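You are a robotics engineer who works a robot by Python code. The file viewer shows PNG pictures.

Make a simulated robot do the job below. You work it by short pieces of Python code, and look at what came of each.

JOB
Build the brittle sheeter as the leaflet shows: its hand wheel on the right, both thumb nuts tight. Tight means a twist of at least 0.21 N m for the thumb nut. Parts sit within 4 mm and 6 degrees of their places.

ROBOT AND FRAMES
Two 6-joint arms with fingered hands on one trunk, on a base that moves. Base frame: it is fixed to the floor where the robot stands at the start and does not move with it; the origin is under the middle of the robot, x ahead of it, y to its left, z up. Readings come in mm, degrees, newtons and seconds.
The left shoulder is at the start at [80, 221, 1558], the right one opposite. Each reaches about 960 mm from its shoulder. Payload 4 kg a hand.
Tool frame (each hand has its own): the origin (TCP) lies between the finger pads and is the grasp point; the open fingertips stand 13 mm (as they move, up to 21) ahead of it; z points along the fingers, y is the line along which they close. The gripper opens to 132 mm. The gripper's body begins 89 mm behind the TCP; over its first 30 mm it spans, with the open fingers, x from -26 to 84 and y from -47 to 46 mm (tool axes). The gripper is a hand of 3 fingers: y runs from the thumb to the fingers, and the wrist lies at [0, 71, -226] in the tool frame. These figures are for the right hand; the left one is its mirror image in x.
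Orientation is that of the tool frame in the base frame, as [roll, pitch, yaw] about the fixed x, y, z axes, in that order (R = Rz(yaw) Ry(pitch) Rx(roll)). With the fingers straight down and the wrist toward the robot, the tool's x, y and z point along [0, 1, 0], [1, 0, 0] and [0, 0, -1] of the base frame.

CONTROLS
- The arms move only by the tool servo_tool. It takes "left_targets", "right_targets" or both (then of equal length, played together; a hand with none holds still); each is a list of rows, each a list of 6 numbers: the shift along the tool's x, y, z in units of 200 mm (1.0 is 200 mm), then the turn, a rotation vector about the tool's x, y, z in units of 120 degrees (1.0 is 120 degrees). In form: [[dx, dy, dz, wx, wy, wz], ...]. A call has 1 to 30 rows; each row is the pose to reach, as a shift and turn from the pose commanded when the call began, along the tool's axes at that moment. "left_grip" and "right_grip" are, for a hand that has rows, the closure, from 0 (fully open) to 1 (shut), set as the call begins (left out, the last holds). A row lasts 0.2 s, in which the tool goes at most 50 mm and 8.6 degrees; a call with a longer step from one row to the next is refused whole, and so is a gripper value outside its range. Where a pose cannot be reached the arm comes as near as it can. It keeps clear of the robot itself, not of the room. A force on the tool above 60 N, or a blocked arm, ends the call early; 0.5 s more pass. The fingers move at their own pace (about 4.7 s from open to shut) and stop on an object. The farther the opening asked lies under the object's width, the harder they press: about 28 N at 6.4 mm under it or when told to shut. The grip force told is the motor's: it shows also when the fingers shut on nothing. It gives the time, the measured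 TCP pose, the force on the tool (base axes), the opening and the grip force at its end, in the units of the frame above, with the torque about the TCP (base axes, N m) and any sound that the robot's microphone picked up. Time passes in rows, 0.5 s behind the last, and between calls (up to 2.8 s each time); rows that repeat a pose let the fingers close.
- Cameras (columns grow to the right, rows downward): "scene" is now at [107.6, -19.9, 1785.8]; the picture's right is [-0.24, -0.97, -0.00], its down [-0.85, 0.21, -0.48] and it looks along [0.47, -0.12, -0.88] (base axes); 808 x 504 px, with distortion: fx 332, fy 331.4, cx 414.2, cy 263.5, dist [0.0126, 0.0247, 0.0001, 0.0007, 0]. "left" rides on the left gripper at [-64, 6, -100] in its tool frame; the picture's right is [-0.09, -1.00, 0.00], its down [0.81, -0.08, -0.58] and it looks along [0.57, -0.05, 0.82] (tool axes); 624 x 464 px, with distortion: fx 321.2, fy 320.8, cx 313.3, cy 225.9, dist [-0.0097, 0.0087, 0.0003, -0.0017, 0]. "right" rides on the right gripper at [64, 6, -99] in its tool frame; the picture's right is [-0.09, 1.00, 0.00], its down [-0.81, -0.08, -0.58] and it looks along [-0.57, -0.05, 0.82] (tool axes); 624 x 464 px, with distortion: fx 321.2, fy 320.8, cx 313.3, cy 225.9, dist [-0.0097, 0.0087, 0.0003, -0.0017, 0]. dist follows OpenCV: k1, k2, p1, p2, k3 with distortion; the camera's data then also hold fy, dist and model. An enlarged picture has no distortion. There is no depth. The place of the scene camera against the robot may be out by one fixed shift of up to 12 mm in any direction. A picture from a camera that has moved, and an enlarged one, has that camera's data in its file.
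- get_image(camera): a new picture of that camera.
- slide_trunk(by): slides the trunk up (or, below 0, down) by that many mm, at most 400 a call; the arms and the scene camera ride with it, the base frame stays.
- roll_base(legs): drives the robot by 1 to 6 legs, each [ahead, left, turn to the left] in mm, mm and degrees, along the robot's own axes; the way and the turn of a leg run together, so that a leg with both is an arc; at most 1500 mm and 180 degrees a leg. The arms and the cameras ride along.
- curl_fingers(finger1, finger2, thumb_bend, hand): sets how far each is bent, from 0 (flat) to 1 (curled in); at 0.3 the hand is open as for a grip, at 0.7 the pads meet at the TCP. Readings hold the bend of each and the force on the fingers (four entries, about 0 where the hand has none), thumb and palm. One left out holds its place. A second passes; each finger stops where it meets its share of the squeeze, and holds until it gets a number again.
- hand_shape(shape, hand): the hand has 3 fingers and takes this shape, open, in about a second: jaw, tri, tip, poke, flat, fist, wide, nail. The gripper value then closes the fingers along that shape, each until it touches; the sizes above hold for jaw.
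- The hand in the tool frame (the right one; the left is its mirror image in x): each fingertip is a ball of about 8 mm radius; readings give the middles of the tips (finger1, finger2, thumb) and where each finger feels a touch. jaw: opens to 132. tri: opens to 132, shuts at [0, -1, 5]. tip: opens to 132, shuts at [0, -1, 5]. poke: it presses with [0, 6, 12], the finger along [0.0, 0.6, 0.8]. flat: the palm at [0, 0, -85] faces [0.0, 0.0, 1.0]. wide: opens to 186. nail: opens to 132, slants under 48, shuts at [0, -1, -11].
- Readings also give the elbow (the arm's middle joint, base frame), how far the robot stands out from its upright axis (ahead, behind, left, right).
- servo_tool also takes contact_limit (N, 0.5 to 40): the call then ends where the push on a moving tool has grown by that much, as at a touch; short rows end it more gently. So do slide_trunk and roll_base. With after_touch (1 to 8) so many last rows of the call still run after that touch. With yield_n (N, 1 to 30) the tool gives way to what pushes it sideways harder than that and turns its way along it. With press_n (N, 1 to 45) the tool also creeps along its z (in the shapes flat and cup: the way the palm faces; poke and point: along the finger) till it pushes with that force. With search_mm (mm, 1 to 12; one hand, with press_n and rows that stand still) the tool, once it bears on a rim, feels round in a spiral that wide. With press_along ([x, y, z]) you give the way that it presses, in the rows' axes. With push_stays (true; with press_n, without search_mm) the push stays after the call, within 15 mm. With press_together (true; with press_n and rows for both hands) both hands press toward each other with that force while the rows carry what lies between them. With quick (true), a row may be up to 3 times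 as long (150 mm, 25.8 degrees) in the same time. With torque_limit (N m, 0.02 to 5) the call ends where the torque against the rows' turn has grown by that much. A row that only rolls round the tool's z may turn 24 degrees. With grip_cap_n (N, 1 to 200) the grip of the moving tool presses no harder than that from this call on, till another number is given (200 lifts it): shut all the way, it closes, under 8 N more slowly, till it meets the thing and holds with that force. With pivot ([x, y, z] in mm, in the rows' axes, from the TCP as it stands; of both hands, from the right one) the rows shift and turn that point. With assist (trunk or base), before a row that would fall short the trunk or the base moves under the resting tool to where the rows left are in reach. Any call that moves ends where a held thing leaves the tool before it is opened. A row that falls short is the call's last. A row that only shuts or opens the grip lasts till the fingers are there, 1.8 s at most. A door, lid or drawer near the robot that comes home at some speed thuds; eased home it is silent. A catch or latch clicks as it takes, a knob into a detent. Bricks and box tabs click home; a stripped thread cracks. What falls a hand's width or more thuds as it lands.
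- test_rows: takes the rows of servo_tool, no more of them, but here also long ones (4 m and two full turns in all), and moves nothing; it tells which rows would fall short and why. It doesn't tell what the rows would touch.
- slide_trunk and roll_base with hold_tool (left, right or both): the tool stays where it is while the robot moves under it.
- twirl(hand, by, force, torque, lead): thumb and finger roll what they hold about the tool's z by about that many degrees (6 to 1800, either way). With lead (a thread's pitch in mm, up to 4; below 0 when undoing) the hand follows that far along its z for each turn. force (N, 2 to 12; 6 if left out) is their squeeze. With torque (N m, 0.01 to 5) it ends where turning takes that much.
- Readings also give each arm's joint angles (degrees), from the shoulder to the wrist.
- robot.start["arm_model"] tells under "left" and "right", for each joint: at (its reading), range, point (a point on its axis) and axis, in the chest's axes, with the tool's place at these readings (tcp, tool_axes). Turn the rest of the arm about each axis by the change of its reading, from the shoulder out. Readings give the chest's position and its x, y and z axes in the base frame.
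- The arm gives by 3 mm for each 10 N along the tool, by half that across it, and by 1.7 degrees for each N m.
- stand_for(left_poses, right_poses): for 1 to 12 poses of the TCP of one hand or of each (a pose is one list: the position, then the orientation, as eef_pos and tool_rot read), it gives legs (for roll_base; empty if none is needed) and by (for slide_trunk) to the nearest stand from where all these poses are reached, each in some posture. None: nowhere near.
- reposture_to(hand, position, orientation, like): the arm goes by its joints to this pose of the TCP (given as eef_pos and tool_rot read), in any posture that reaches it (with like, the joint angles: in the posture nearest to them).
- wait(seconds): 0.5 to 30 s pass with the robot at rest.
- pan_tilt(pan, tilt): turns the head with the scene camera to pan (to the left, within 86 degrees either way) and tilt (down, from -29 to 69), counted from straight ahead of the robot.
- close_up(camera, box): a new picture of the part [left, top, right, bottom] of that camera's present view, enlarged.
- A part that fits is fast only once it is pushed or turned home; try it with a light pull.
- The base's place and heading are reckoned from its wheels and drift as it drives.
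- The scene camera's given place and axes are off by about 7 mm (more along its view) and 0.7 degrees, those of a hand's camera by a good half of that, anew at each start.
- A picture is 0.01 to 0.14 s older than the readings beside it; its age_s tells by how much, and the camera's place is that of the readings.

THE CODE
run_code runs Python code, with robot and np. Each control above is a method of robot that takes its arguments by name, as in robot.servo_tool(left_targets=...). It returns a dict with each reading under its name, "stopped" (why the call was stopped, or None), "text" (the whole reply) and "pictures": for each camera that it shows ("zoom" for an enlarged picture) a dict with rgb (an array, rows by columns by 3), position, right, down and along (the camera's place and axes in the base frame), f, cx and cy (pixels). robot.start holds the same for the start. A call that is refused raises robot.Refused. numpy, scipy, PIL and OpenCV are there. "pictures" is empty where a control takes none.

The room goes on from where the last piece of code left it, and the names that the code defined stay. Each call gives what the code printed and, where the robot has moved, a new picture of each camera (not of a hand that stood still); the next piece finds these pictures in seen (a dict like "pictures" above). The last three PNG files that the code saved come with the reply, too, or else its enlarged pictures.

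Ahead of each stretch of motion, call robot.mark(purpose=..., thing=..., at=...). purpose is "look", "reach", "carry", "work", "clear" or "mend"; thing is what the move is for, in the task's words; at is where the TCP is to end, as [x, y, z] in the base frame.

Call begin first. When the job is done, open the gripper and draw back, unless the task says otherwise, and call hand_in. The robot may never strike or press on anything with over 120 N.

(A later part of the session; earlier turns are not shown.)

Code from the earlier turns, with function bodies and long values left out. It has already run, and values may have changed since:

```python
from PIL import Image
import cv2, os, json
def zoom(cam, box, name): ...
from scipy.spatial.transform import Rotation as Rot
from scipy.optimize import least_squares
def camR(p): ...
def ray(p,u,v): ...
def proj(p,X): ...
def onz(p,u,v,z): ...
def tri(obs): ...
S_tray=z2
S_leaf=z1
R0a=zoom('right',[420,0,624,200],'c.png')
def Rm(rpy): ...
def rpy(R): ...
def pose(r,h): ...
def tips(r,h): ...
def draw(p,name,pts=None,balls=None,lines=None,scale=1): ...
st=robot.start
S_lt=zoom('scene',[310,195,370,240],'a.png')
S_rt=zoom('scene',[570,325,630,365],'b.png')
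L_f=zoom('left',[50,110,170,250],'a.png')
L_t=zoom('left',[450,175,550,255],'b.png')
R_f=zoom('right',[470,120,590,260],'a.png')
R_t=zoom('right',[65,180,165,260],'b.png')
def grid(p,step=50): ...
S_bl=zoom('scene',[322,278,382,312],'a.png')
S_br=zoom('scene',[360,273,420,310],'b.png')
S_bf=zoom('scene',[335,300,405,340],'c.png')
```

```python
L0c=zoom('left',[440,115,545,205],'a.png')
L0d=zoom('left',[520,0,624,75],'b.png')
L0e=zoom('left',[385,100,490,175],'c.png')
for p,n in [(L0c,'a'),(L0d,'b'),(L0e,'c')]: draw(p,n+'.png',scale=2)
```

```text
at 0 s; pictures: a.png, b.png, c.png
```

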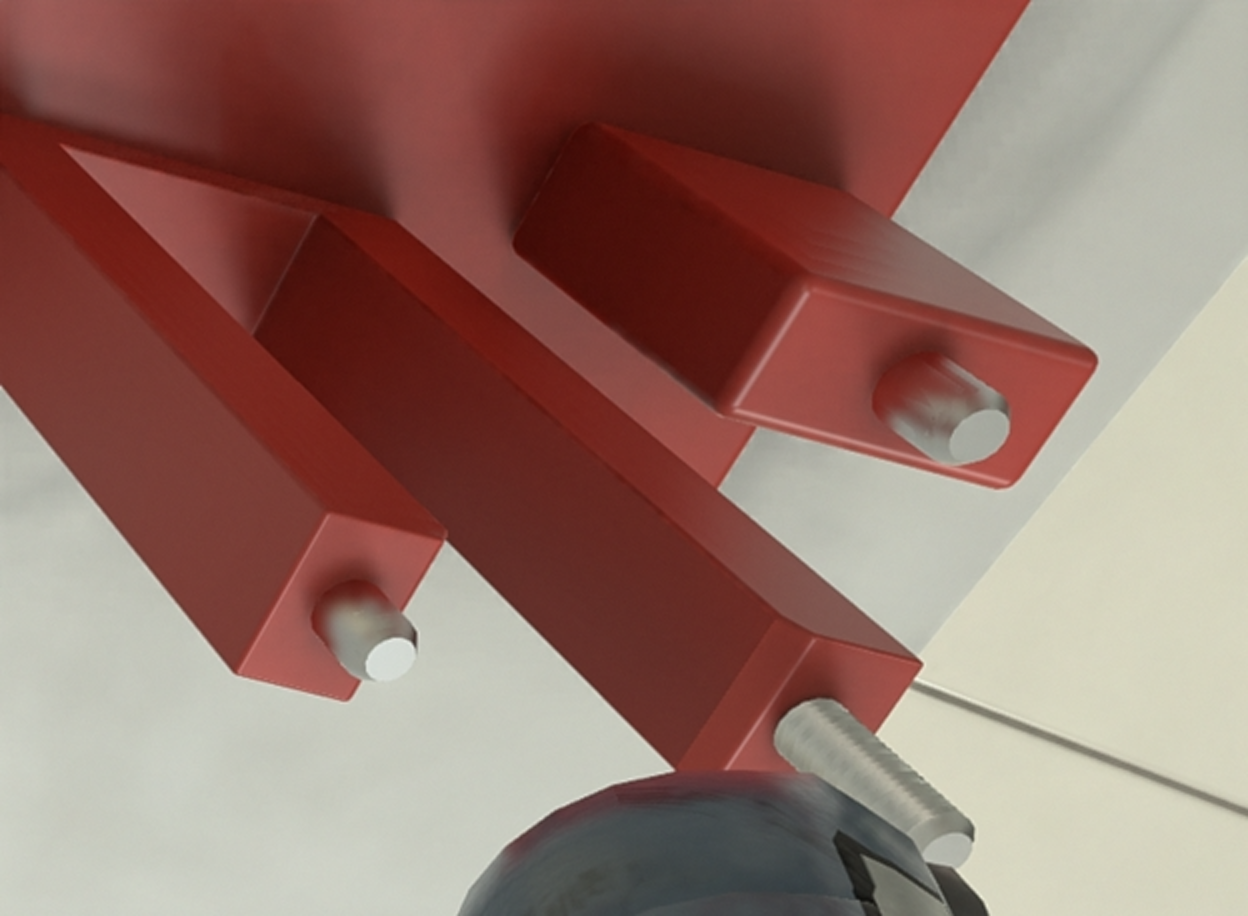

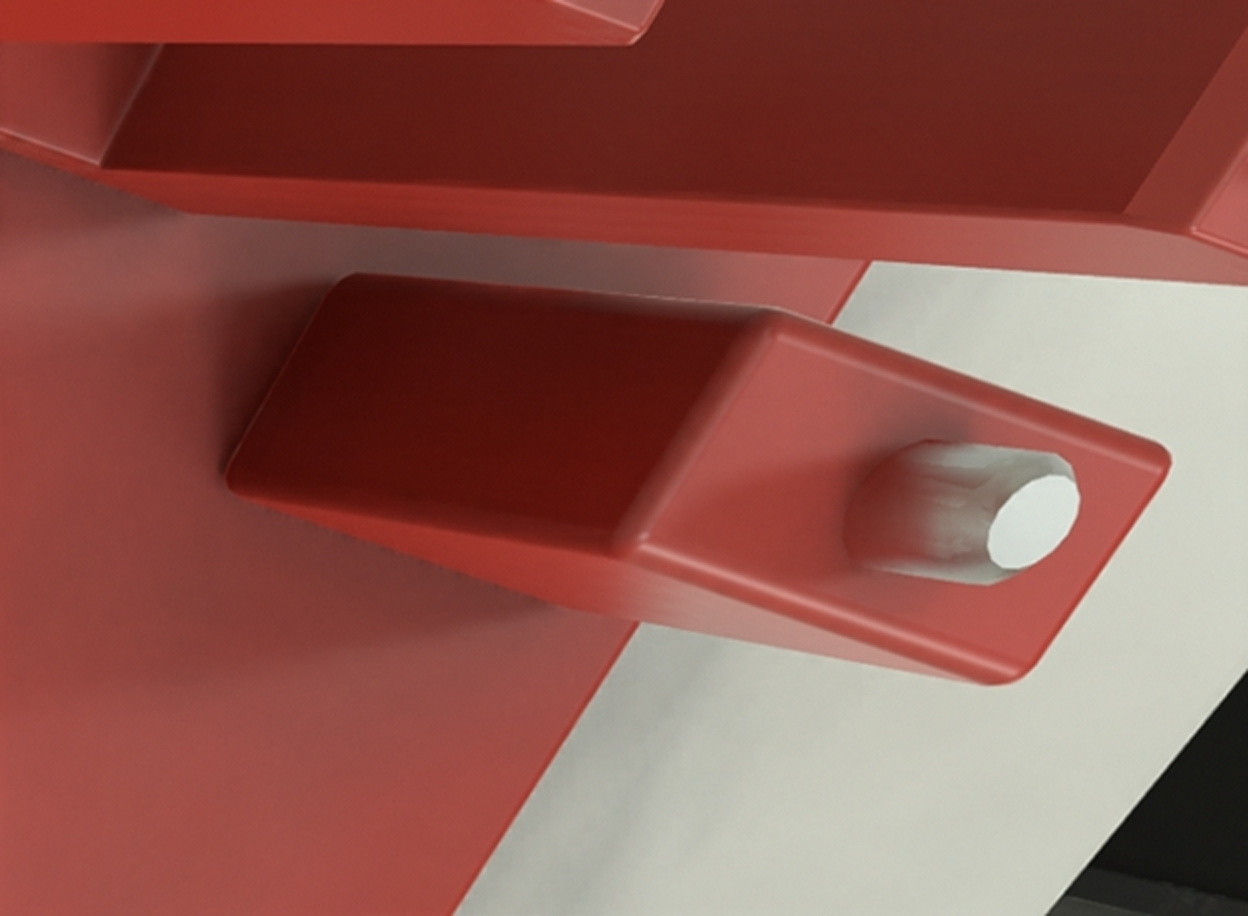

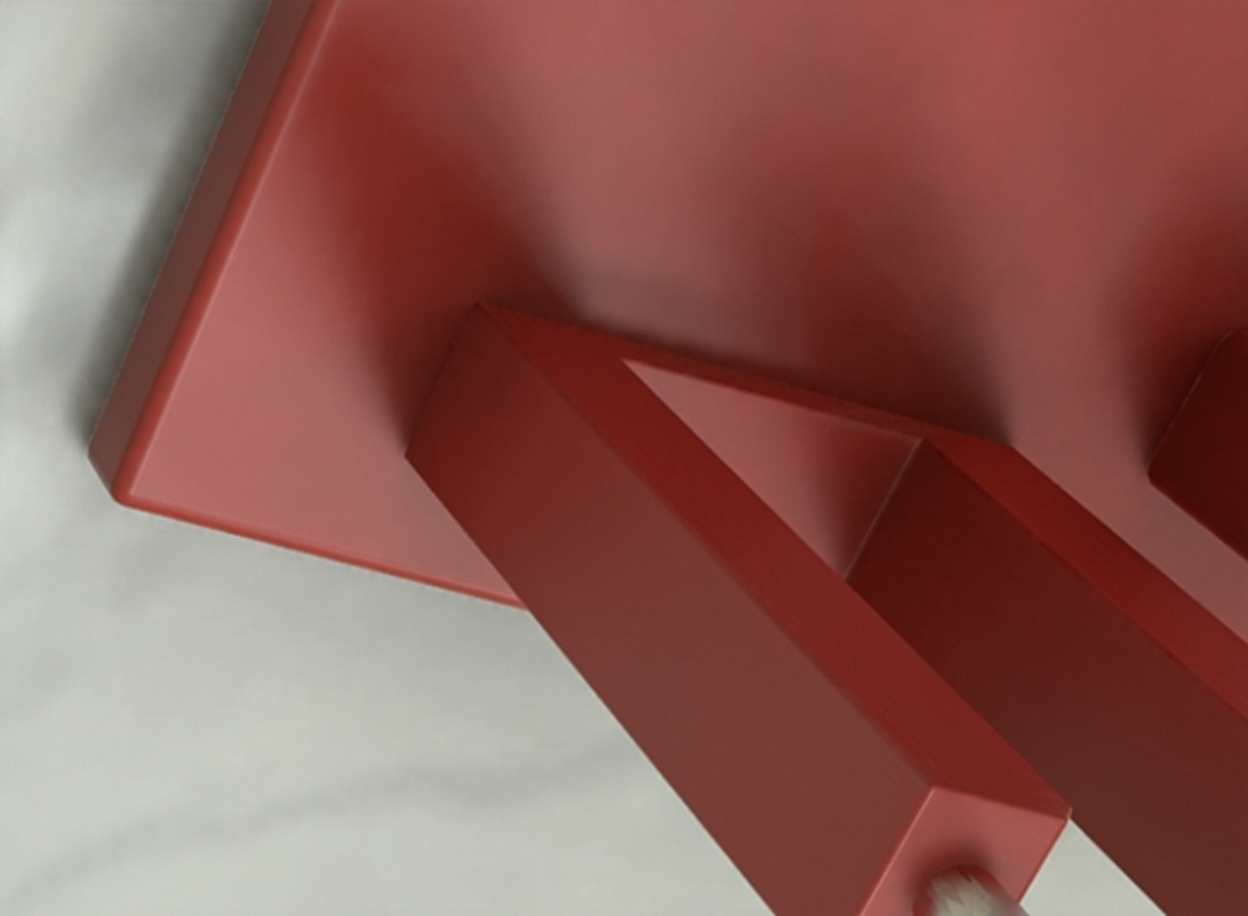

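```python
P=dict(x0=490,y0=30,z0=850,yaw=-10,U=64,pw=7.5,Vi=15,Vo=29,Vc=17,Vp=23,hb=10,hs=20,H=120,Hp=130,Hs=142,Us=53,Vs=-62,Hsp=70,Bu=87,Bf=-80,Bb=60)
PRI={}
for c,s,a in [('scene',9,0.6),('left',3,0.35),('right',3,0.35)]:
    for i in range(3):
        P[f'{c}_t{i}']=0.; PRI[f'{c}_t{i}']=(0,s); P[f'{c}_r{i}']=0.; PRI[f'{c}_r{i}']=(0,a)
def fix(p,c,Q=None):
    Q=Q or P; q=dict(p); R=camR(p)
    q['position']=np.array(p['position'])+R@np.array([Q[f'{c}_t{i}'] for i in range(3)])
    R2=R@Rot.from_rotvec(np.radians([Q[f'{c}_r{i}'] for i in range(3)])).as_matrix()
    q['right'],q['down'],q['along']=R2.T; return q
def SH(u,v,w,Q=None):
    Q=Q or P; a=np.radians(Q['yaw']); ev=np.array([np.cos(a),np.sin(a),0]); eu=np.array([np.sin(a),-np.cos(a),0])
    return np.array([Q['x0'],Q['y0'],Q['z0']])+u*eu+v*ev+np.array([0,0,w])
OBS=[]  # (cam, pic, fn, u, v, sigma_px)
def sh(expr):
    code=compile(expr,'e','eval'); f=lambda Q: SH(*eval(code,{},Q),Q); f.name=expr; return f
def fixed(X):
    X=np.array(X); f=lambda Q:X; f.name='fixed'; return f
def free(n,X0=None):
    if n+'_x' not in P:
        P[n+'_x'],P[n+'_y'],P[n+'_z']=X0
    f=lambda Q:np.array([Q[n+'_x'],Q[n+'_y'],Q[n+'_z']]); f.name=n; return f
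def add(c,p,lst,s=1,sig=1.5):
    for e,u,v in lst:
        OBS.append((c,p,sh(e) if isinstance(e,str) else e,(u+0.5)/s-0.5,(v+0.5)/s-0.5,sig))
add('scene',S_bl,[('-U,Vp,Hp',211,72),('-U,-Vp,Hs',188,252),('-U-pw,Vo,H',181,66),('-U+pw,Vo,H',261,60),('-U-pw,Vc,H',181,114),('-U+pw,Vc,H',259,109),('-U-pw,-Vo,H',171,331),('-U+pw,-Vo,H',251,325),('-U+pw,-Vc,H',254,273),('-U+pw,Vi,hs',351,323)])
add('scene',S_br,[('U,Vp,Hs',382,40),('U,-Vp,Hp',395,276),('U-pw,Vo,H',350,66),('U+pw,Vo,H',429,60),('U-pw,Vc,H',352,113),('U+pw,Vc,H',431,108),('U-pw,-Vo,H',360,327),('U+pw,-Vo,H',440,321),('U+pw,-Vc,H',438,270),('Bu,Bb,hb',507,181)])
add('scene',S_bf,[('-Us,Vs,Hsp',137,229),('Us,Vs,Hsp',582,196),('-Bu,Bf,hb',36,421),('Bu,Bf,hb',751,371),('-Bu,Bf,0',45,439),('Bu,Bf,0',752,386),('-U-pw,-Vo,hb',90,203),('U-pw,-Vo,hb',630,164),('U+pw,-Vo,hb',691,159)])
add('left',L0c,[('-U,Vp,Hp',391,658),('-U,-Vp,Hs',947,850),('-Us,Vs,Hsp',979,435),('-U+pw,Vo,H',329,514),('-U-pw,Vo,H',236,673),('-U+pw,Vc,H',444,538),('-U-pw,Vc,H',347,701),('-U+pw,-Vc,H',815,638),('-U+pw,-Vo,H',922,663),('-U+pw,Vi,hs',62,145),('-U+pw,-Vi,hs',318,215)],2)
add('left',L0d,[('Us,Vs,Hsp',1033,521),('U-pw,-Vc,H',1193,232),('U-pw,-Vi,hs',101,165),('U-pw,-Vo,hb',188,213)],2)
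add('left',L0e,[('-Bu,Bb,hb',120,502),('-Bu,Bb,0',89,455),('-U+pw,Vo,hb',480,302),('-U-pw,Vo,hb',405,456),('-U+pw,-Vo,hb',1010,443)],2)
tl=tips(st,'left'); tr=tips(st,'right')
def shifted(c,p,X,du,dv,sig):
    uv=proj(p,X)[0]; OBS.append((c,p,fixed(X),uv[0]+du,uv[1]+dv,sig))
shifted('left',L_f,tl[0],-22,-44,12); shifted('left',L_f,tl[1],-20,-36,12); shifted('left',L_t,tl[2],-36,-63,16)
shifted('right',R_f,tr[0],8,3,12); shifted('right',R_f,tr[1],13,6,12); shifted('right',R_t,tr[2],-4,6,16)
add('scene',S_lt,[(fixed(tl[2]),438,378)],sig=6); add('scene',S_rt,[(fixed(tr[0]),320,254)],sig=6)
def solve(keys=None,verbose=True):
    keys=keys or list(P)
    def res(x,detail=False):
        Q=dict(P); Q.update(zip(keys,x)); out=[]; cache={}
        for c,p,f,u,v,s in OBS:
            if id(p) not in cache: cache[id(p)]=fix(p,c,Q)
            out+=list((proj(cache[id(p)],f(Q))[0]-[u,v])/s)
        for k,(m,s) in PRI.items(): out.append((Q[k]-m)/s)
        return np.array(out)
    r=least_squares(res,[P[k] for k in keys],loss='soft_l1',f_scale=2)
    P.update(zip(keys,r.x)); sd=np.sqrt(np.diag(np.linalg.pinv(r.jac.T@r.jac)))
    if verbose:
        print(' '.join(f'{k}={P[k]:.2f}({s:.2f})' for k,s in zip(keys,sd)))
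        e=r.fun[:2*len(OBS)].reshape(-1,2); print('rms',np.sqrt((e**2).mean()))
        for o,ee in zip(OBS,e):
            if np.abs(ee).max()>2.2: print('  ',o[0],o[2].name,ee*o[5])
solve()
```

```text
x0=506.95(0.71) y0=34.66(0.69) z0=862.09(1.94) yaw=-9.11(0.13) U=67.94(0.19) pw=7.83(0.06) Vi=15.79(0.22) Vo=28.58(0.11) Vc=17.91(0.11) Vp=22.40(0.16) hb=13.53(0.75) hs=20.87(0.85) H=124.81(0.94) Hp=133.71(1.02) Hs=146.78(1.03) Us=51.98(0.19) Vs=-59.90(0.25) Hsp=75.70(0.87) Bu=87.46(0.28) Bf=-84.32(0.35) Bb=53.92(0.30) scene_t0=-8.80(2.09) scene_r0=0.49(0.13) scene_t1=-3.47(2.11) scene_r1=-0.43(0.12) scene_t2=-2.29(1.73) scene_r2=-0.39(0.11) left_t0=1.56(0.81) left_r0=0.24(0.08) left_t1=4.71(0.69) left_r1=0.27(0.15) left_t2=0.01(0.94) left_r2=-0.01(0.12) right_t0=-0.37(1.16) right_r0=0.02(0.34) right_t1=-0.47(0.98) right_r1=-0.02(0.33) right_t2=1.01(1.10) right_r2=-0.02(0.30)
rms 0.4366005198864859
at 0 s; pictures: none, as the robot has not moved
```

```python
S_p1=zoom('scene',[390,232,450,270],'p1.png')
S_p2=zoom('scene',[455,210,515,248],'p2.png')
S_p3=zoom('scene',[420,210,480,248],'p3.png')
S_p4=zoom('scene',[365,178,435,215],'a.png')
S_p5=zoom('scene',[436,180,502,215],'b.png')
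S_p6=zoom('scene',[364,206,424,242],'c.png')
z0=P['z0']; zt=z0+3
T=fix(S_tray,'scene'); Lf=fix(S_leaf,'scene'); S0=fix(st['pictures']['scene'],'scene')
for n,u,v,h in [('tray FL',38,446,10),('tray BL',80,70,10),('tray BR',728,80,10),('wheel roller',219,105,40),('roller',577,111,35),('plate',216,246,8),('feed',492,259,8),('green1',681,228,48),('green2',731,291,48),('cap1',257,376,22),('cap2',446,329,22),('nut1',317,408,14),('nut2',531,341,14),('bear1',410,392,22)]:
    print(n,onz(T,u,v,zt+h))
BL=onz(Lf,26,461,z0); BR=onz(Lf,648,449,z0); print('leaflet bottom',BL,BR,np.linalg.norm(BL-BR))
for h in [100,150,180,200,220,250]:
    a=onz(Lf,34,65,z0+h); b=onz(Lf,772,51,z0+h); print(h,a,b,np.linalg.norm(a-b),(a-BL)@(BR-BL)/np.linalg.norm(BL-BR))
print('stand foot',onz(Lf,15,209,z0))
print('table edge',onz(S0,218,350,z0),onz(S0,560,361,z0),'back',onz(S0,400,179,z0),onz(S0,700,181,z0))
print('robot base front',onz(S0,400,415,300))
```

```text
tray FL [650.59  45.97 875.09]
tray BL [959.22 -32.44 875.09]
tray BR [ 837.45 -494.16  875.09]
wheel roller [ 876.21 -121.77  905.09]
roller [ 815.61 -367.24  900.09]
plate [780.26 -97.84 873.09]
feed [ 724.84 -280.42  873.09]
green1 [ 692.81 -398.15  913.09]
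green2 [ 637.13 -412.53  913.09]
cap1 [ 661.88 -101.3   887.09]
cap2 [ 668.21 -230.67  887.09]
nut1 [ 633.83 -134.7   879.09]
nut2 [ 650.75 -284.89  879.09]
bear1 [ 626.82 -194.88  887.09]
leaflet bottom [ 366.43 -118.8   862.09] [ 275.84 -532.01  862.09] 423.02373104849437
100 [ 611.74 -185.51  962.09] [ 500.73 -695.82  962.09] 522.2472997204843 12.626159190737942
150 [ 581.52 -175.01 1012.09] [ 477.22 -654.49 1012.09] 490.6874693222461 8.846526946448103
180 [ 563.38 -168.72 1042.09] [ 463.11 -629.69 1042.09] 471.7515710833032 6.578747599874187
200 [ 551.29 -164.52 1062.09] [ 453.7  -613.15 1062.09] 459.1276389240079 5.06689470215826
220 [ 539.21 -160.32 1082.09] [ 444.3  -596.62 1082.09] 446.50370676471266 3.555041804442301
250 [ 521.07 -154.02 1112.09] [ 430.19 -571.82 1112.09] 427.56780852576975 1.2872624578684169
stand foot [ 552.79 -159.79  862.09]
table edge [477.88 465.02 862.09] [ 228.   -445.38  862.09] back [ 983.88 -162.1   862.09] [  710.   -1209.55   862.09]
robot base front [248.56  20.8  300.  ]
at 0 s; pictures: a.png, b.png, c.png
```

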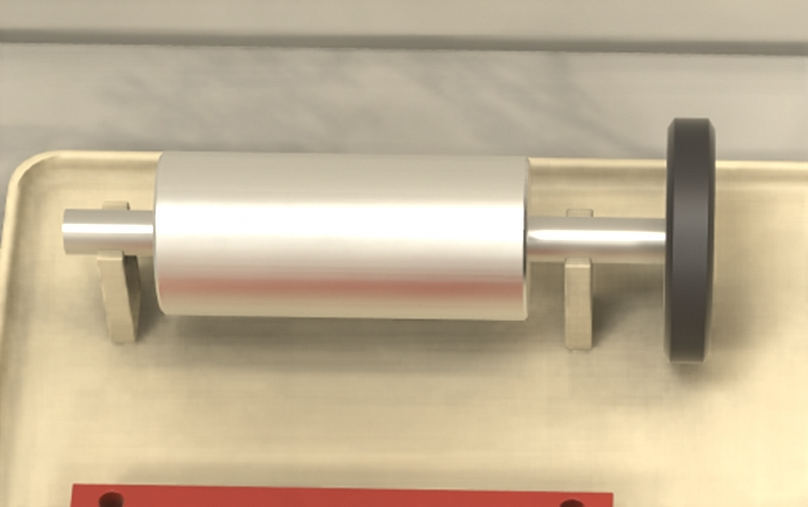

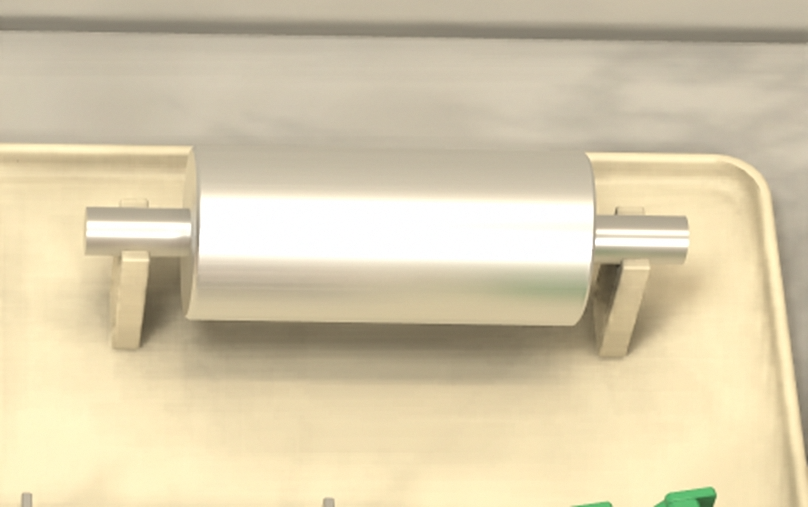

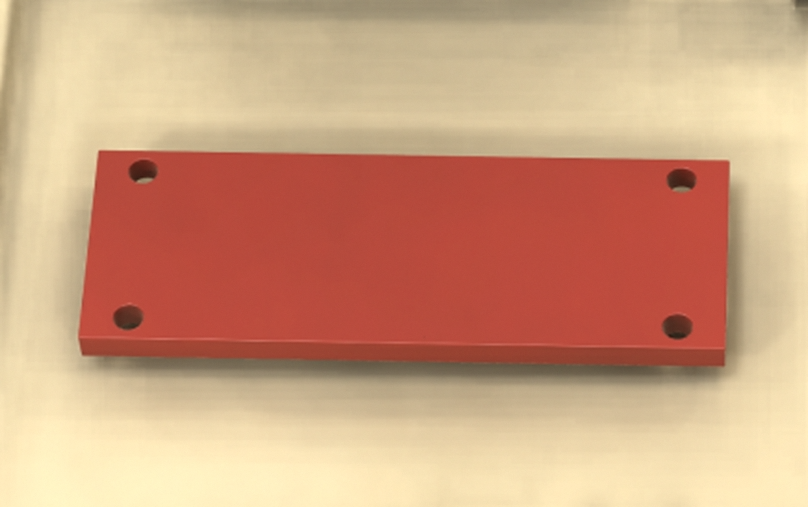

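```python
def vert(p,bot,top,zb):
    B=onz(p,*bot,zb); o,d=ray(p,*top)
    t=((B-o)[:2]@d[:2])/(d[:2]@d[:2]); return B,(o+t*d)[2]-zb
p1=fix(S_p1,'scene');p2=fix(S_p2,'scene');p3=fix(S_p3,'scene');p4=fix(S_p4,'scene');p5=fix(S_p5,'scene');p6=fix(S_p6,'scene')
print('cap h',vert(p1,(123,381),(117,327),zt),vert(p1,(217,383),(215,328),zt))
print('bear h',vert(p1,(486,380),(488,320),zt))
print('green h',vert(p2,(352,304),(386,182),zt),vert(p2,(513,282),(553,160),zt))
print('nut h',vert(p1,(329,397),(328,375),zt))
def quad(p,pts,z):
    X=np.array([onz(p,*q,z) for q in pts]); d=np.roll(X,-1,0)-X
    print('  c',X.mean(0),'len',np.linalg.norm(d,axis=1),'ang',np.degrees(np.arctan2(d[:,1],d[:,0]))); return X
print('cap1');quad(p1,[(117,328),(125,179),(221,180),(215,329)],zt+22)
print('cap2');quad(p1,[(586,92),(750,56),(778,131),(612,169)],zt+22)
print('green1');quad(p2,[(365,109),(528,86),(553,160),(386,184)],zt+52)
print('green2');quad(p2,[(546,240),(643,252),(640,396),(541,384)],zt+52)
print('bear1');quad(p1,[(499,243),(553,249),(544,328),(488,323)],zt+24)
print('plate');quad(p6,[(99,150),(730,160),(726,349),(79,337)],zt+18);quad(p6,[(143,171),(682,180),(677,326),(128,317)],zt+18)
print('feed');quad(p3,[(167,121),(646,129),(657,314),(168,306)],zt+14);quad(p3,[(203,212),(616,219)],zt+14)
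print('nut');quad(p1,[(279,322),(393,329)],zt+11)
print('roller1');quad(p4,[(64,231),(157,233),(526,239),(667,241),(714,241)],zt+42);quad(p4,[(340,155),(340,318)],zt+42);quad(p4,[(690,118),(686,362)],zt+42);quad(p4,[(80,209),(80,253)],zt+42)
print('roller2');quad(p5,[(85,231),(191,232),(588,239),(688,240)],zt+42)
R0=fix(st['pictures']['right'],'right')
# shelf edge: plane from the scene camera, ray from the right camera
o,d1=ray(S0,320,373); _,d2=ray(S0,555,378); n=np.cross(d1,d2)
o2,d=ray(R0,345,140); print('shelf',o2+d*((o-o2)@n)/(d@n))
```

```text
cap h (array([639.04, -83.71, 865.09]), np.float64(25.739044183695682)) (array([ 633.18, -105.67,  865.09]), np.float64(26.14747954030156))
bear h (array([ 618.77, -169.02,  865.09]), np.float64(28.425752491590174))
green h (array([ 679.72, -375.1 ,  865.09]), np.float64(51.7163760049674)) (array([ 676.55, -417.04,  865.09]), np.float64(51.39351768038944))
nut h (array([ 623.06, -131.06,  865.09]), np.float64(10.64426689452921))
cap1
  c [ 658.38 -100.27  887.09] len [41.86 23.25 41.85 23.28] ang [ -14.75 -104.26  165.29   75.77]
cap2
  c [ 668.61 -230.53  887.09] len [41.96 22.72 42.17 23.04] ang [ -88.94 -178.68   91.5     0.78]
green1
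  c [ 689.28 -396.3   917.09] len [41.38 22.74 42.   22.82] ang [-93.8  175.26  86.28  -6.29]
green2
  c [ 630.67 -409.13  917.09] len [23.17 41.84 23.2  41.98] ang [-112.32  158.16   68.03  -21.87]
bear1
  c [ 628.76 -179.51  889.09] len [13.   22.09 13.31 22.44] ang [-111.    159.6    70.52  -21.19]
plate
  c [772.49 -97.57 883.09] len [159.44  57.83 159.43  57.43] ang [-104.71  165.26   75.14  -14.73]
  c [772.55 -97.35 883.09] len [135.82  44.7  135.65  44.83] ang [-104.77  164.95   75.28  -14.83]
feed
  c [ 720.76 -278.71  879.09] len [122.05  57.   121.52  57.14] ang [-104.77  164.76   75.3   -14.7 ]
  c [ 721.   -278.8   879.09] len [103.94 103.94] ang [-104.77   75.23]
nut
  c [ 635.81 -135.87  876.09] len [27.47 27.47] ang [-107.63   72.37]
roller1
  c [ 867.47 -145.24  907.09] len [ 27.88 110.34  42.08  14.02 194.31] ang [-105.2  -104.81 -104.66 -103.61   75.25]
  c [ 874.07 -120.59  907.09] len [63.18 63.18] ang [168.24 -11.76]
  c [ 848.82 -221.42  907.09] len [94.43 94.43] ang [164.97 -15.03]
  c [894.07 -45.36 907.09] len [17.12 17.12] ang [170.14  -9.86]
roller2
  c [ 809.78 -363.87  907.09] len [ 29.69 110.96  27.92 168.58] ang [-104.31 -104.92 -104.35   75.29]
shelf [ 220.72 -749.41  261.65]
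at 0 s; pictures: none, as the robot has not moved
```

```python
S_h=zoom('scene',[290,130,385,205],'a.png')
p,R=pose(st,'left'); W=lambda *a: p+R@np.array(a,float)
draw(fix(S_h,'scene'),'a.png',pts=[W(-64,6,-100),W(0,0,-85),W(0,71,-226)],lines=[(W(-26,-47,-89),W(26,-47,-89)),(W(-26,46,-89),W(-26,-47,-89)),(W(-84,6,-89),W(-44,6,-89))],scale=1.5)
z=zoom('scene',[150,70,400,270],'b.png')
z=zoom('scene',[480,280,720,500],'c.png')
```

```text
at 0 s; pictures: a.png, b.png, c.png
```

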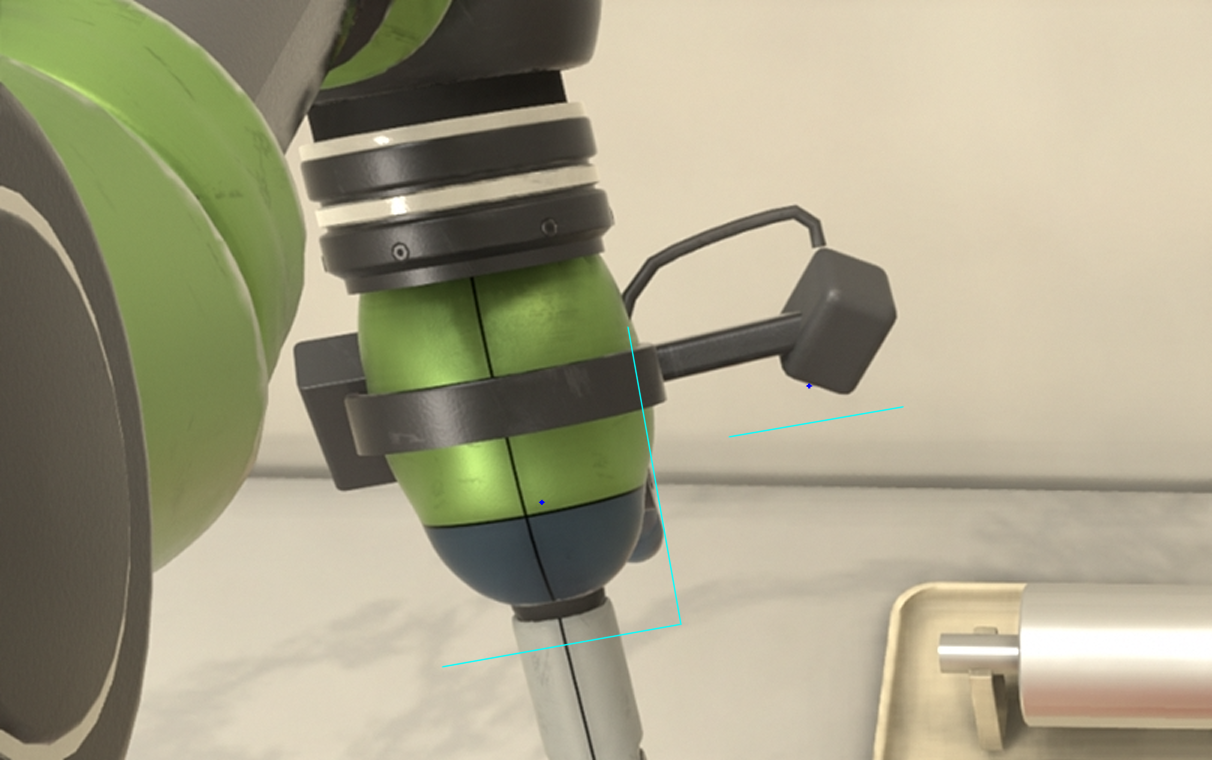

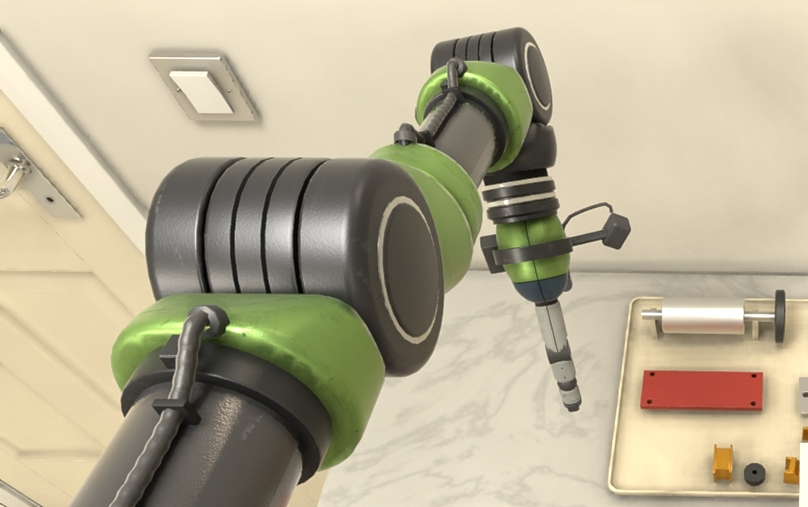

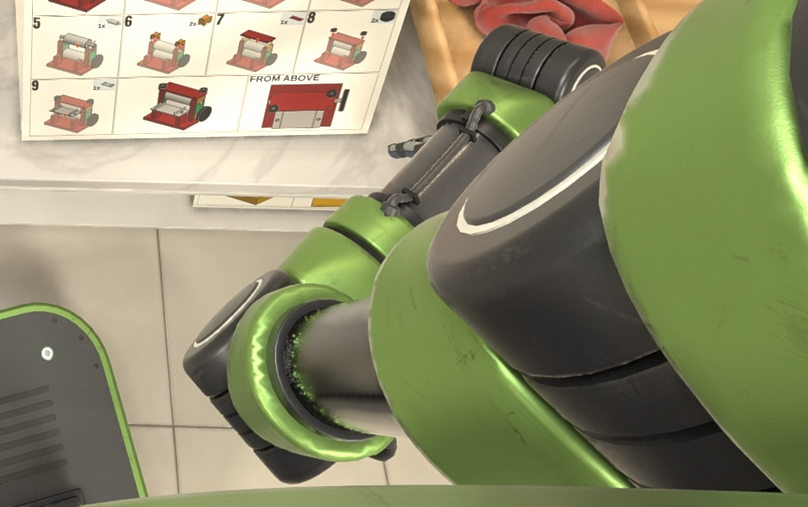

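```python
import time
AM=st['arm_model']; ACT=[0,1,3,4,5,6]
def rod(a,t):
    K=np.array([[0,-a[2],a[1]],[a[2],0,-a[0]],[-a[1],a[0],0]]); return np.eye(3)+np.sin(t)*K+(1-np.cos(t))*K@K
AX={h:[np.array(a)/max(np.linalg.norm(a),1e-9) for a in AM[h]['axis']] for h in AM}; PT={h:np.array(AM[h]['point']) for h in AM}
def chest(r): return np.array(r['chest position'],float), np.array(r['chest axes'],float).T
def fk(h,q,ch):
    R=ch[1].copy(); t=ch[0].copy(); pts=[];axs=[]
    for i in range(7):
        pts.append(R@PT[h][i]+t); axs.append(R@AX[h][i])
        if i==2: continue
        Ri=rod(AX[h][i],np.radians(q[i]-AM[h]['at'][i])); t=t+R@(PT[h][i]-Ri@PT[h][i]); R=R@Ri
    return R@np.array(AM[h]['tcp'])+t, R@np.array(AM[h]['tool_axes']).T, np.array(pts), np.array(axs)
def logR(M):
    w=np.array([M[2,1]-M[1,2],M[0,2]-M[2,0],M[1,0]-M[0,1]])/2; s=np.linalg.norm(w); c=(np.trace(M)-1)/2
    return w*(np.arctan2(s,c)/s if s>1e-9 else 1)
def ik(h,p,R,q0,ch,it=40):
    q=np.array(q0,float); lo,hi=np.array(AM[h]['range']).T
    q[3]=max(q[3],8)
    for k in range(it):
        pp,RR,pts,axs=fk(h,q,ch); e=np.r_[p-pp,200*logR(R@RR.T)]
        if np.linalg.norm(e)<0.3: break
        J=np.vstack([np.cross(axs[ACT],pp-pts[ACT]).T,200*axs[ACT].T])
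        dq=np.linalg.solve(J.T@J+25*np.eye(6),J.T@e); m=np.abs(dq).max()
        if m>0.4: dq*=0.4/m
        q[ACT]+=np.degrees(dq); q=np.clip(q,lo,hi)
    return q,np.linalg.norm(e)
def Rdown(ydeg,ty=0,tx=0):
    # fingers down, tool y at heading ydeg; then turns about tool y and tool x
    a=np.radians(ydeg); y=np.array([np.cos(a),np.sin(a),0]); z=np.array([0,0,-1.]); x=np.cross(y,z)
    return np.array([x,y,z]).T@rod([0,1,0],np.radians(ty))@rod([1,0,0],np.radians(tx))
LTL=onz(Lf,34,65,z0+256)
def dleaf(X):
    a=BR-BL; b=LTL-BL; s=np.clip((X-BL)@a/(a@a),0,1); t=np.clip((X-BL)@b/(b@b),0,1)
    return np.linalg.norm(X-BL-np.outer(s,a)-np.outer(t,b),axis=1)
def spheres(h,q,ch):
    p,R,pts,_=fk(h,q,ch); X=[];r=[]
    for t in np.linspace(0,1,6): X.append(pts[1]+t*(pts[3]-pts[1])); r.append(70)
    for t in np.linspace(0,1,8): X.append(pts[3]+t*(pts[5]-pts[3])); r.append(68-16*t)
    X.append(pts[6]); r.append(45)
    for l,rr in [((0,0,-140),40),((0,20,-105),32),((0,-20,-105),32),((-70 if h=='left' else 70,6,-108),20),((0,30,-50),25),((0,-30,-50),20)]:
        X.append(p+R@np.array(l,float)); r.append(rr)
    return np.array(X),np.array(r)
def clear(h,q,ch):
    X,r=spheres(h,q,ch); return (dleaf(X)-r).min()
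def margin(h,q):
    lo,hi=np.array(AM[h]['range']).T; m=np.minimum(q-lo,hi-q); m[3]=min(q[3]-12,hi[3]-q[3]); return m[ACT].min()
def sols(h,p,R,ch):
    out=[]
    for j5,j6,j7 in [(0,-60,0),(0,-40,150),(0,-40,-150),(0,40,0),(140,60,0),(-140,60,0),(90,-60,90),(-90,-60,-90),(90,60,-90),(-90,60,90)]:
        q,e=ik(h,np.array(p,float),R,[-20,70,0,50,j5,j6,j7],ch)
        if e<1 and not any(np.abs(q-o).max()<3 for o in out): out.append(q)
    return out
ch0=chest(st)
def chs(dx,dy,yaw,dz):
    Rz=rod([0,0,1],np.radians(yaw)); return Rz@ch0[0]+[dx,dy,dz], Rz@ch0[1]
t=time.time()
ch=chs(0,0,0,-150)
for yd in range(-180,180,45):
    print(yd,[ (q.round(0).tolist(),round(clear('left',q,ch))) for q in sols('left',SH(0,0,130),Rdown(yd),ch)])
print(time.time()-t)
q=[0,60,0,60,0,-60,0]; print(fk('left',q,ch0)[2])
```

```text
-180 [([-28.0, 10.0, 0.0, 116.0, -17.0, -90.0, -158.0], 148), ([-28.0, 10.0, 0.0, 116.0, 163.0, 90.0, 22.0], 148)]
-135 [([-32.0, 16.0, 0.0, 108.0, -41.0, -108.0, -122.0], 128), ([-32.0, 16.0, 0.0, 108.0, 139.0, 108.0, 58.0], 128)]
-90 []
-45 []
0 []
45 []
90 [([-15.0, 16.0, 0.0, 109.0, 40.0, -107.0, 123.0], 131), ([-15.0, 16.0, 0.0, 109.0, -140.0, 107.0, -57.0], 131)]
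135 [([-20.0, 10.0, 0.0, 116.0, 16.0, -89.0, 160.0], 139), ([-20.0, 10.0, 0.0, 116.0, -164.0, 89.0, -20.0], 139)]
0.7825005054473877
[[  80.67  220.7  1661.63]
 [  80.7   220.71 1558.02]
 [ 178.06  220.74 1501.75]
 [ 424.39  220.73 1403.37]
 [ 538.1   220.72 1425.26]
 [ 739.53  220.77 1541.54]
 [ 800.22  220.78 1506.54]]
at 0 s; pictures: none, as the robot has not moved
```

```python
a=fix(zoom('scene',[490,345,600,385],'/tmp/x.jpg'),'scene'); b=fix(zoom('right',[300,10,440,260],'/tmp/x.jpg'),'right')
nT=np.array([0.9645,-0.264,0])
for pa,pb in [((111,281),(346,34)),((313,274),(325,138)),((488,280),(305,212))]:
    X,e=tri([(a,*pa),(b,*pb)]); print(X,e,X@nT)
print(tri([(fix(R0a,'right'),349,305),(Lf,648,449)]))
c=fix(zoom('scene',[200,320,520,504],'a.png'),'scene')
for z in [200,250,300,350]: print(z,onz(S0,354,470,z),onz(S0,482,478,z),onz(S0,405,416,z))
print(robot.stand_for(left_poses=[[876,-122,925,180,0,-105]]))
print(robot.stand_for(right_poses=[[876,-122,925,180,0,-105]]))
```

```text
[ 356.82 -533.67   66.62] [0.6, 0.6] 485.04313682023707
[ 330.03 -669.44   65.32] [1.2, 1.2] 495.0501017549014
[ 297.82 -778.62   76.01] [1.5, 1.5] 492.800089065165
(array([ 274.13, -526.64,  870.86]), [0.4, 0.4])
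200 [105.19 246.18 200.  ] [ -39.38 -247.73  200.  ] [248.84   2.67 200.  ]
250 [105.39 238.06 250.  ] [ -34.63 -240.31  250.  ] [244.53   2.21 250.  ]
300 [105.59 229.95 300.  ] [ -29.88 -232.89  300.  ] [240.21   1.76 300.  ]
350 [105.8  221.83 350.  ] [ -25.13 -225.47  350.  ] [235.89   1.3  350.  ]
{'stopped': None, 'text': 'legs: [[150.0, 75.0, 0.0], [0.0, 0.0, -30.0]]\nby: -400.0', 'legs': [[150.0, 75.0, 0.0], [0.0, 0.0, -30.0]], 'by': -400.0, 'pictures': {}}
{'stopped': None, 'text': 'legs: [[150.0, 75.0, 0.0], [0.0, 0.0, 15.0]]\nby: -200.0', 'legs': [[150.0, 75.0, 0.0], [0.0, 0.0, 15.0]], 'by': -200.0, 'pictures': {}}
at 0 s; pictures: scene, a.png
```

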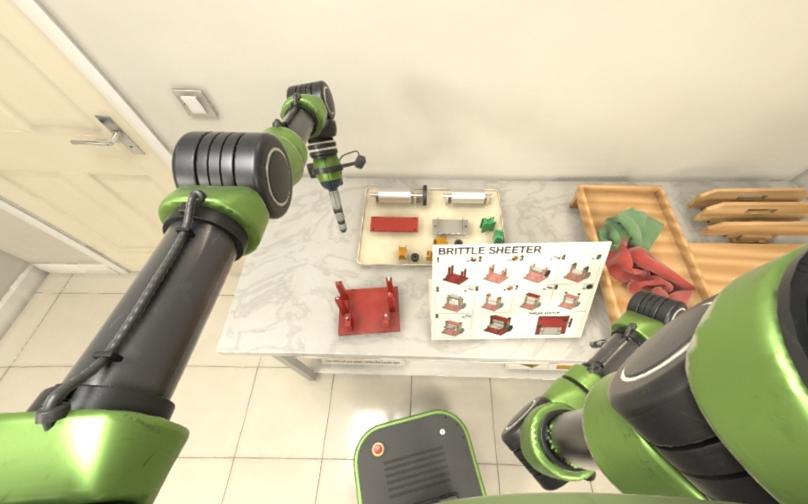

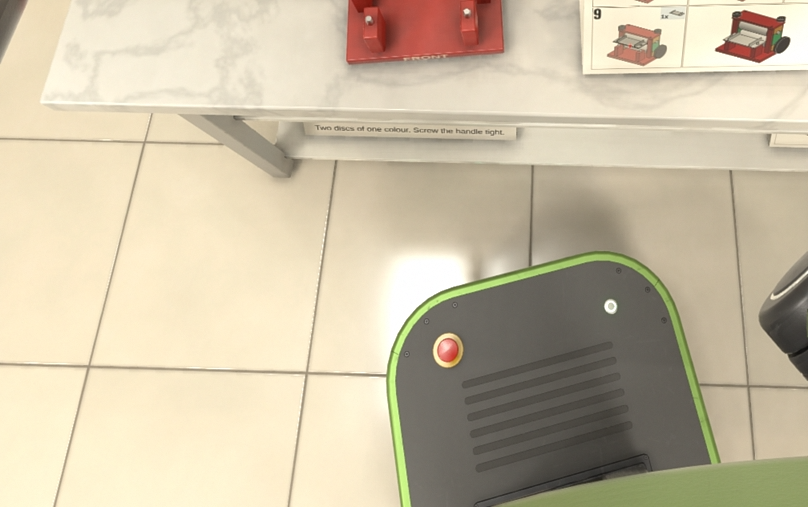

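```python
print('leg foot',onz(c,280,178,0),onz(c,280,178,0)@nT, 'shelf edge',onz(c,500,166,70)@nT,onz(c,500,166,150)@nT)
uT=np.array([-0.264,-0.9645,0])
# closed-form style IK through the wrist centre (fast), refined numerically later
def quick(h,p,R,S):
    w=p+R@np.array([0,71,-226.]); d=w-S; r=np.hypot(*d[:2]); D=np.hypot(r,d[2]); l1,l2=376.9,344.1
    if D>l1+l2-3: return None
    a=np.arctan2(d[2],r)-np.arccos((l1*l1+D*D-l2*l2)/(2*l1*D)); e=S+l1*np.r_[np.cos(a)*d[:2]/r,np.sin(a)]
    f=(w-e)/l2; link=R@np.array([0,-0.643,0.766]); j6=np.degrees(np.arccos(f@link))
    X=[S+t*(e-S) for t in np.linspace(0,1,5)]+[e+t*(w-e) for t in np.linspace(0,1,10)]+[w+70*link]; rr=[70]*5+list(68-16*np.linspace(0,1,10))+[45]
    for l,r_ in [((0,0,-140),40),((0,20,-105),32),((0,-20,-105),32),((-70 if h=='left' else 70,6,-108),20)]:
        X.append(p+R@np.array(l,float)); rr.append(r_)
    return l1+l2-D,115-j6,(dleaf(np.array(X))-rr).min()
TASK={'bear1':[((626,-193,894),Rdown(y)) for y in (-21,159)],
 'bear2a':[((600,-310,894),Rdown(y)) for y in (-15,165)],'bear2b':[((600,-310,894),Rdown(y)) for y in (75,-105)],
 'cap1':[((656,-100,894),Rdown(y)) for y in (75,-105)],'cap2':[((666,-230,894),Rdown(y)) for y in (1,181)],
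 'g1':[((689,-396,915),Rdown(y)) for y in (-4,176)],'g2':[((631,-409,915),Rdown(y)) for y in (68,-112)],
 'r1':[((872,-130,915),Rdown(165,0,t)) for t in (0,10,20,30)],'r2':[((810,-364,915),Rdown(165,0,t)) for t in (0,10,20,30)],
 'plate':[((772,-97,890),Rdown(165))],'feed':[((721,-279,888),Rdown(y)) for y in (165,-15)],
 'pL':[(SH(-68,0,150),Rdown(y)) for y in (81,-99)],'pR':[(SH(68,0,150),Rdown(y)) for y in (81,-99)],'pC':[(SH(0,0,55),Rdown(171))]}
def score(S,h='left'):
    out={}
    for n,ops in TASK.items():
        best=-99
        for p,R in ops:
            m=quick(h,np.array(p,float),R,S)
            if m: best=max(best,min(m[0],4*m[1],m[2]))
        out[n]=round(best)
    return out
res=[]
for n_ in (240,280,320):
  for s_ in range(-500,500,50):
    for z_ in range(1250,1590,40):
        S=n_*nT+s_*uT+[0,0,z_]; o=score(S); res.append((min(o.values()),sum(min(v,20) for v in o.values()),n_,s_,z_,o))
for n_ in (240,280,320):
    for r in sorted([r for r in res if r[2]==n_],key=lambda r:-r[1])[:5]: print(r)
```

```text
leg foot [538.14 435.16   0.  ] 404.1499651675341 shelf edge 429.0165165321095 414.2098955612365
(-12, 197, 240, -50, 1570, {'bear1': 5, 'bear2a': 22, 'bear2b': -12, 'cap1': 74, 'cap2': 21, 'g1': 19, 'g2': 25, 'r1': 43, 'r2': 16, 'plate': 52, 'feed': -11, 'pL': 129, 'pR': 54, 'pC': 141})
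(-17, 177, 240, -150, 1530, {'bear1': -1, 'bear2a': 18, 'bear2b': -8, 'cap1': 103, 'cap2': 27, 'g1': 17, 'g2': 24, 'r1': 71, 'r2': 8, 'plate': 77, 'feed': -17, 'pL': 55, 'pR': 67, 'pC': 141})
(-18, 166, 240, 0, 1570, {'bear1': 2, 'bear2a': 12, 'bear2b': -18, 'cap1': 60, 'cap2': 24, 'g1': 9, 'g2': 19, 'r1': 35, 'r2': 17, 'plate': 37, 'feed': -15, 'pL': 148, 'pR': 68, 'pC': 141})
(-23, 151, 240, 50, 1570, {'bear1': 1, 'bear2a': 7, 'bear2b': -23, 'cap1': 47, 'cap2': 24, 'g1': 3, 'g2': 20, 'r1': 26, 'r2': 25, 'plate': 26, 'feed': -17, 'pL': 147, 'pR': 68, 'pC': 141})
(-26, 128, 240, 100, 1570, {'bear1': 3, 'bear2a': 4, 'bear2b': -26, 'cap1': 37, 'cap2': 21, 'g1': -1, 'g2': 10, 'r1': 15, 'r2': 29, 'plate': 21, 'feed': -17, 'pL': 137, 'pR': 68, 'pC': 141})
(-4, 225, 280, -150, 1570, {'bear1': 17, 'bear2a': 21, 'bear2b': 4, 'cap1': 104, 'cap2': 32, 'g1': 19, 'g2': 31, 'r1': 70, 'r2': 9, 'plate': 81, 'feed': -4, 'pL': 86, 'pR': 68, 'pC': 141})
(-12, 203, 280, -100, 1570, {'bear1': 5, 'bear2a': 18, 'bear2b': -7, 'cap1': 88, 'cap2': 32, 'g1': 21, 'g2': 22, 'r1': 62, 'r2': 19, 'plate': 64, 'feed': -12, 'pL': 119, 'pR': 56, 'pC': 141})
(-10, 193, 280, -200, 1530, {'bear1': -2, 'bear2a': 23, 'bear2b': -2, 'cap1': 117, 'cap2': 42, 'g1': 15, 'g2': 27, 'r1': 92, 'r2': 12, 'plate': 95, 'feed': -10, 'pL': 27, 'pR': 68, 'pC': 141})
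(-15, 165, 280, -250, 1490, {'bear1': -15, 'bear2a': 16, 'bear2b': -3, 'cap1': 128, 'cap2': 33, 'g1': 5, 'g2': 21, 'r1': 109, 'r2': 10, 'plate': 108, 'feed': -8, 'pL': 22, 'pR': 68, 'pC': 141})
(-18, 157, 280, -50, 1570, {'bear1': -5, 'bear2a': 6, 'bear2b': -16, 'cap1': 70, 'cap2': 20, 'g1': 10, 'g2': 22, 'r1': 56, 'r2': 33, 'plate': 47, 'feed': -18, 'pL': 144, 'pR': 58, 'pC': 141})
(4, 242, 320, -200, 1570, {'bear1': 19, 'bear2a': 23, 'bear2b': 13, 'cap1': 120, 'cap2': 45, 'g1': 14, 'g2': 31, 'r1': 91, 'r2': 12, 'plate': 100, 'feed': 4, 'pL': 52, 'pR': 68, 'pC': 141})
(-8, 217, 320, -150, 1570, {'bear1': 8, 'bear2a': 20, 'bear2b': -3, 'cap1': 104, 'cap2': 39, 'g1': 26, 'g2': 24, 'r1': 89, 'r2': 27, 'plate': 82, 'feed': -8, 'pL': 98, 'pR': 68, 'pC': 141})
(4, 216, 320, -250, 1530, {'bear1': 4, 'bear2a': 21, 'bear2b': 11, 'cap1': 128, 'cap2': 49, 'g1': 6, 'g2': 27, 'r1': 110, 'r2': 11, 'plate': 112, 'feed': 4, 'pL': 44, 'pR': 68, 'pC': 141})
(-13, 191, 320, -100, 1570, {'bear1': 0, 'bear2a': 7, 'bear2b': -13, 'cap1': 86, 'cap2': 21, 'g1': 12, 'g2': 18, 'r1': 74, 'r2': 30, 'plate': 63, 'feed': 7, 'pL': 138, 'pR': 53, 'pC': 141})
(-10, 164, 320, -200, 1530, {'bear1': -10, 'bear2a': 5, 'bear2b': -10, 'cap1': 119, 'cap2': 31, 'g1': 19, 'g2': 10, 'r1': 103, 'r2': 29, 'plate': 98, 'feed': -10, 'pL': 31, 'pR': 68, 'pC': 141})
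at 0 s; pictures: none, as the robot has not moved
```

```python
def ops(p,ys,tys=(0,),txs=(0,)): return [(np.array(p,float),Rdown(y,ty,tx),(y,ty,tx)) for y in ys for ty in tys for tx in txs]
TASK={'bear1':ops((626,-193,894),(-21,159),(-10,0,10),(-5,0,5)),
 'bear2a':ops((600,-310,894),(-15,165),(-10,0,10),(-5,0,5)),'bear2b':ops((600,-310,894),(75,-105),(-10,0,10),(-5,0,5)),
 'cap2':ops((666,-230,894),(1,181),(-10,0,10),(-5,0,5)),
 'g1':ops((689,-396,915),(-4,176),(-20,0,20),(-5,0,5)),'g2':ops((631,-409,915),(68,-112),(-20,0,20),(-5,0,5)),
 'r1':ops((872,-130,915),(165,),(0,),(0,10,20,30)),'r2':ops((810,-364,915),(165,),(0,),(-20,-10,0,10,20,30))+ops((810,-364,915),(-15,),(0,),(-40,-30,-20,-10,0)),
 'nut2':ops((651,-285,885),range(-180,180,30)),'feed':ops((721,-279,900),(75,-105))}
def score(n_,s_,h='left'):
    out={}
    for n,o in TASK.items():
        best=(-99,)
        for z_ in range(1287,1590,20):
            S=n_*nT+s_*uT+[0,0,z_]
            for p,R,tag in o:
                m=quick(h,p,R,S)
                if m and m[0]>12 and m[1]>4: best=max(best,(round(m[2]),z_,tag))
        out[n]=best
    return out
for n_ in (200,240,280):
  for s_ in (-350,-250,-150,-50,100,250):
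    print(n_,s_,' '.join(f'{k}:{v[:2]}' for k,v in score(n_,s_).items()))
print(score(240,-200))
```

```text
200 -350 bear1:(65, 1427) bear2a:(-12, 1307) bear2b:(17, 1287) cap2:(82, 1327) g1:(-43, 1287) g2:(-34, 1347) r1:(153, 1407) r2:(-99,) nut2:(34, 1287) feed:(67, 1347)
200 -250 bear1:(57, 1487) bear2a:(1, 1427) bear2b:(10, 1507) cap2:(61, 1507) g1:(3, 1447) g2:(-3, 1387) r1:(128, 1467) r2:(-36, 1287) nut2:(24, 1487) feed:(52, 1447)
200 -150 bear1:(49, 1567) bear2a:(13, 1507) bear2b:(20, 1567) cap2:(51, 1527) g1:(22, 1467) g2:(25, 1507) r1:(110, 1507) r2:(5, 1407) nut2:(22, 1547) feed:(43, 1507)
200 -50 bear1:(36, 1587) bear2a:(30, 1587) bear2b:(18, 1587) cap2:(40, 1547) g1:(38, 1547) g2:(47, 1567) r1:(83, 1507) r2:(20, 1447) nut2:(22, 1507) feed:(28, 1527)
200 100 bear1:(34, 1587) bear2a:(36, 1587) bear2b:(11, 1587) cap2:(38, 1567) g1:(32, 1587) g2:(37, 1587) r1:(31, 1447) r2:(43, 1527) nut2:(28, 1587) feed:(29, 1527)
200 250 bear1:(27, 1587) bear2a:(28, 1587) bear2b:(20, 1587) cap2:(24, 1507) g1:(36, 1587) g2:(38, 1587) r1:(-23, 1407) r2:(39, 1487) nut2:(19, 1507) feed:(30, 1527)
240 -350 bear1:(75, 1487) bear2a:(7, 1347) bear2b:(27, 1287) cap2:(91, 1407) g1:(-15, 1347) g2:(-16, 1287) r1:(165, 1487) r2:(-20, 1287) nut2:(45, 1287) feed:(80, 1427)
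240 -250 bear1:(68, 1567) bear2a:(20, 1487) bear2b:(22, 1547) cap2:(73, 1527) g1:(25, 1507) g2:(18, 1467) r1:(140, 1527) r2:(-4, 1387) nut2:(41, 1547) feed:(66, 1507)
240 -150 bear1:(47, 1567) bear2a:(36, 1587) bear2b:(22, 1587) cap2:(65, 1547) g1:(40, 1587) g2:(47, 1547) r1:(127, 1567) r2:(26, 1447) nut2:(32, 1547) feed:(64, 1567)
240 -50 bear1:(36, 1587) bear2a:(38, 1587) bear2b:(26, 1587) cap2:(53, 1567) g1:(53, 1527) g2:(41, 1587) r1:(86, 1587) r2:(43, 1487) nut2:(43, 1587) feed:(56, 1587)
240 100 bear1:(38, 1587) bear2a:(34, 1587) bear2b:(-1, 1587) cap2:(47, 1567) g1:(55, 1507) g2:(50, 1547) r1:(49, 1547) r2:(58, 1507) nut2:(35, 1587) feed:(58, 1587)
240 250 bear1:(25, 1587) bear2a:(38, 1587) bear2b:(7, 1587) cap2:(34, 1527) g1:(68, 1547) g2:(50, 1547) r1:(-1, 1467) r2:(64, 1527) nut2:(39, 1587) feed:(38, 1527)
280 -350 bear1:(88, 1547) bear2a:(22, 1367) bear2b:(37, 1287) cap2:(101, 1467) g1:(11, 1427) g2:(13, 1387) r1:(178, 1547) r2:(11, 1287) nut2:(56, 1447) feed:(93, 1487)
280 -250 bear1:(74, 1567) bear2a:(30, 1527) bear2b:(35, 1587) cap2:(88, 1547) g1:(36, 1547) g2:(37, 1507) r1:(157, 1587) r2:(28, 1407) nut2:(53, 1587) feed:(87, 1567)
280 -150 bear1:(48, 1587) bear2a:(39, 1567) bear2b:(26, 1567) cap2:(75, 1587) g1:(57, 1527) g2:(58, 1587) r1:(119, 1587) r2:(51, 1547) nut2:(45, 1587) feed:(60, 1587)
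280 -50 bear1:(13, 1587) bear2a:(47, 1587) bear2b:(14, 1587) cap2:(53, 1587) g1:(65, 1507) g2:(63, 1547) r1:(92, 1587) r2:(74, 1527) nut2:(53, 1587) feed:(56, 1587)
280 100 bear1:(6, 1587) bear2a:(4, 1587) bear2b:(-9, 1587) cap2:(63, 1587) g1:(84, 1567) g2:(71, 1587) r1:(79, 1567) r2:(91, 1547) nut2:(29, 1587) feed:(33, 1587)
280 250 bear1:(37, 1567) bear2a:(23, 1587) bear2b:(-4, 1587) cap2:(52, 1567) g1:(78, 1567) g2:(66, 1587) r1:(24, 1487) r2:(75, 1527) nut2:(49, 1587) feed:(49, 1567)
{'bear1': (61, 1587, (-21, -10, 0)), 'bear2a': (26, 1527, (-15, -10, 0)), 'bear2b': (26, 1587, (75, 10, 5)), 'cap2': (71, 1527, (1, -10, 5)), 'g1': (30, 1547, (176, 20, -5)), 'g2': (31, 1507, (68, 0, 0)), 'r1': (130, 1547, (165, 0, 0)), 'r2': (13, 1427, (-15, 0, -40)), 'nut2': (37, 1527, (30, 0, 0)), 'feed': (68, 1547, (75, 0, 0))}
at 0 s; pictures: none, as the robot has not moved
```

```python
g1=fix(zoom('scene',[265,345,335,390],'a.png'),'scene')
g2=fix(zoom('left',[530,60,624,150],'b.png'),'left')
g3=fix(zoom('scene',[345,400,485,490],'c.png'),'scene')
```

```text
at 0 s; pictures: a.png, b.png, c.png
```

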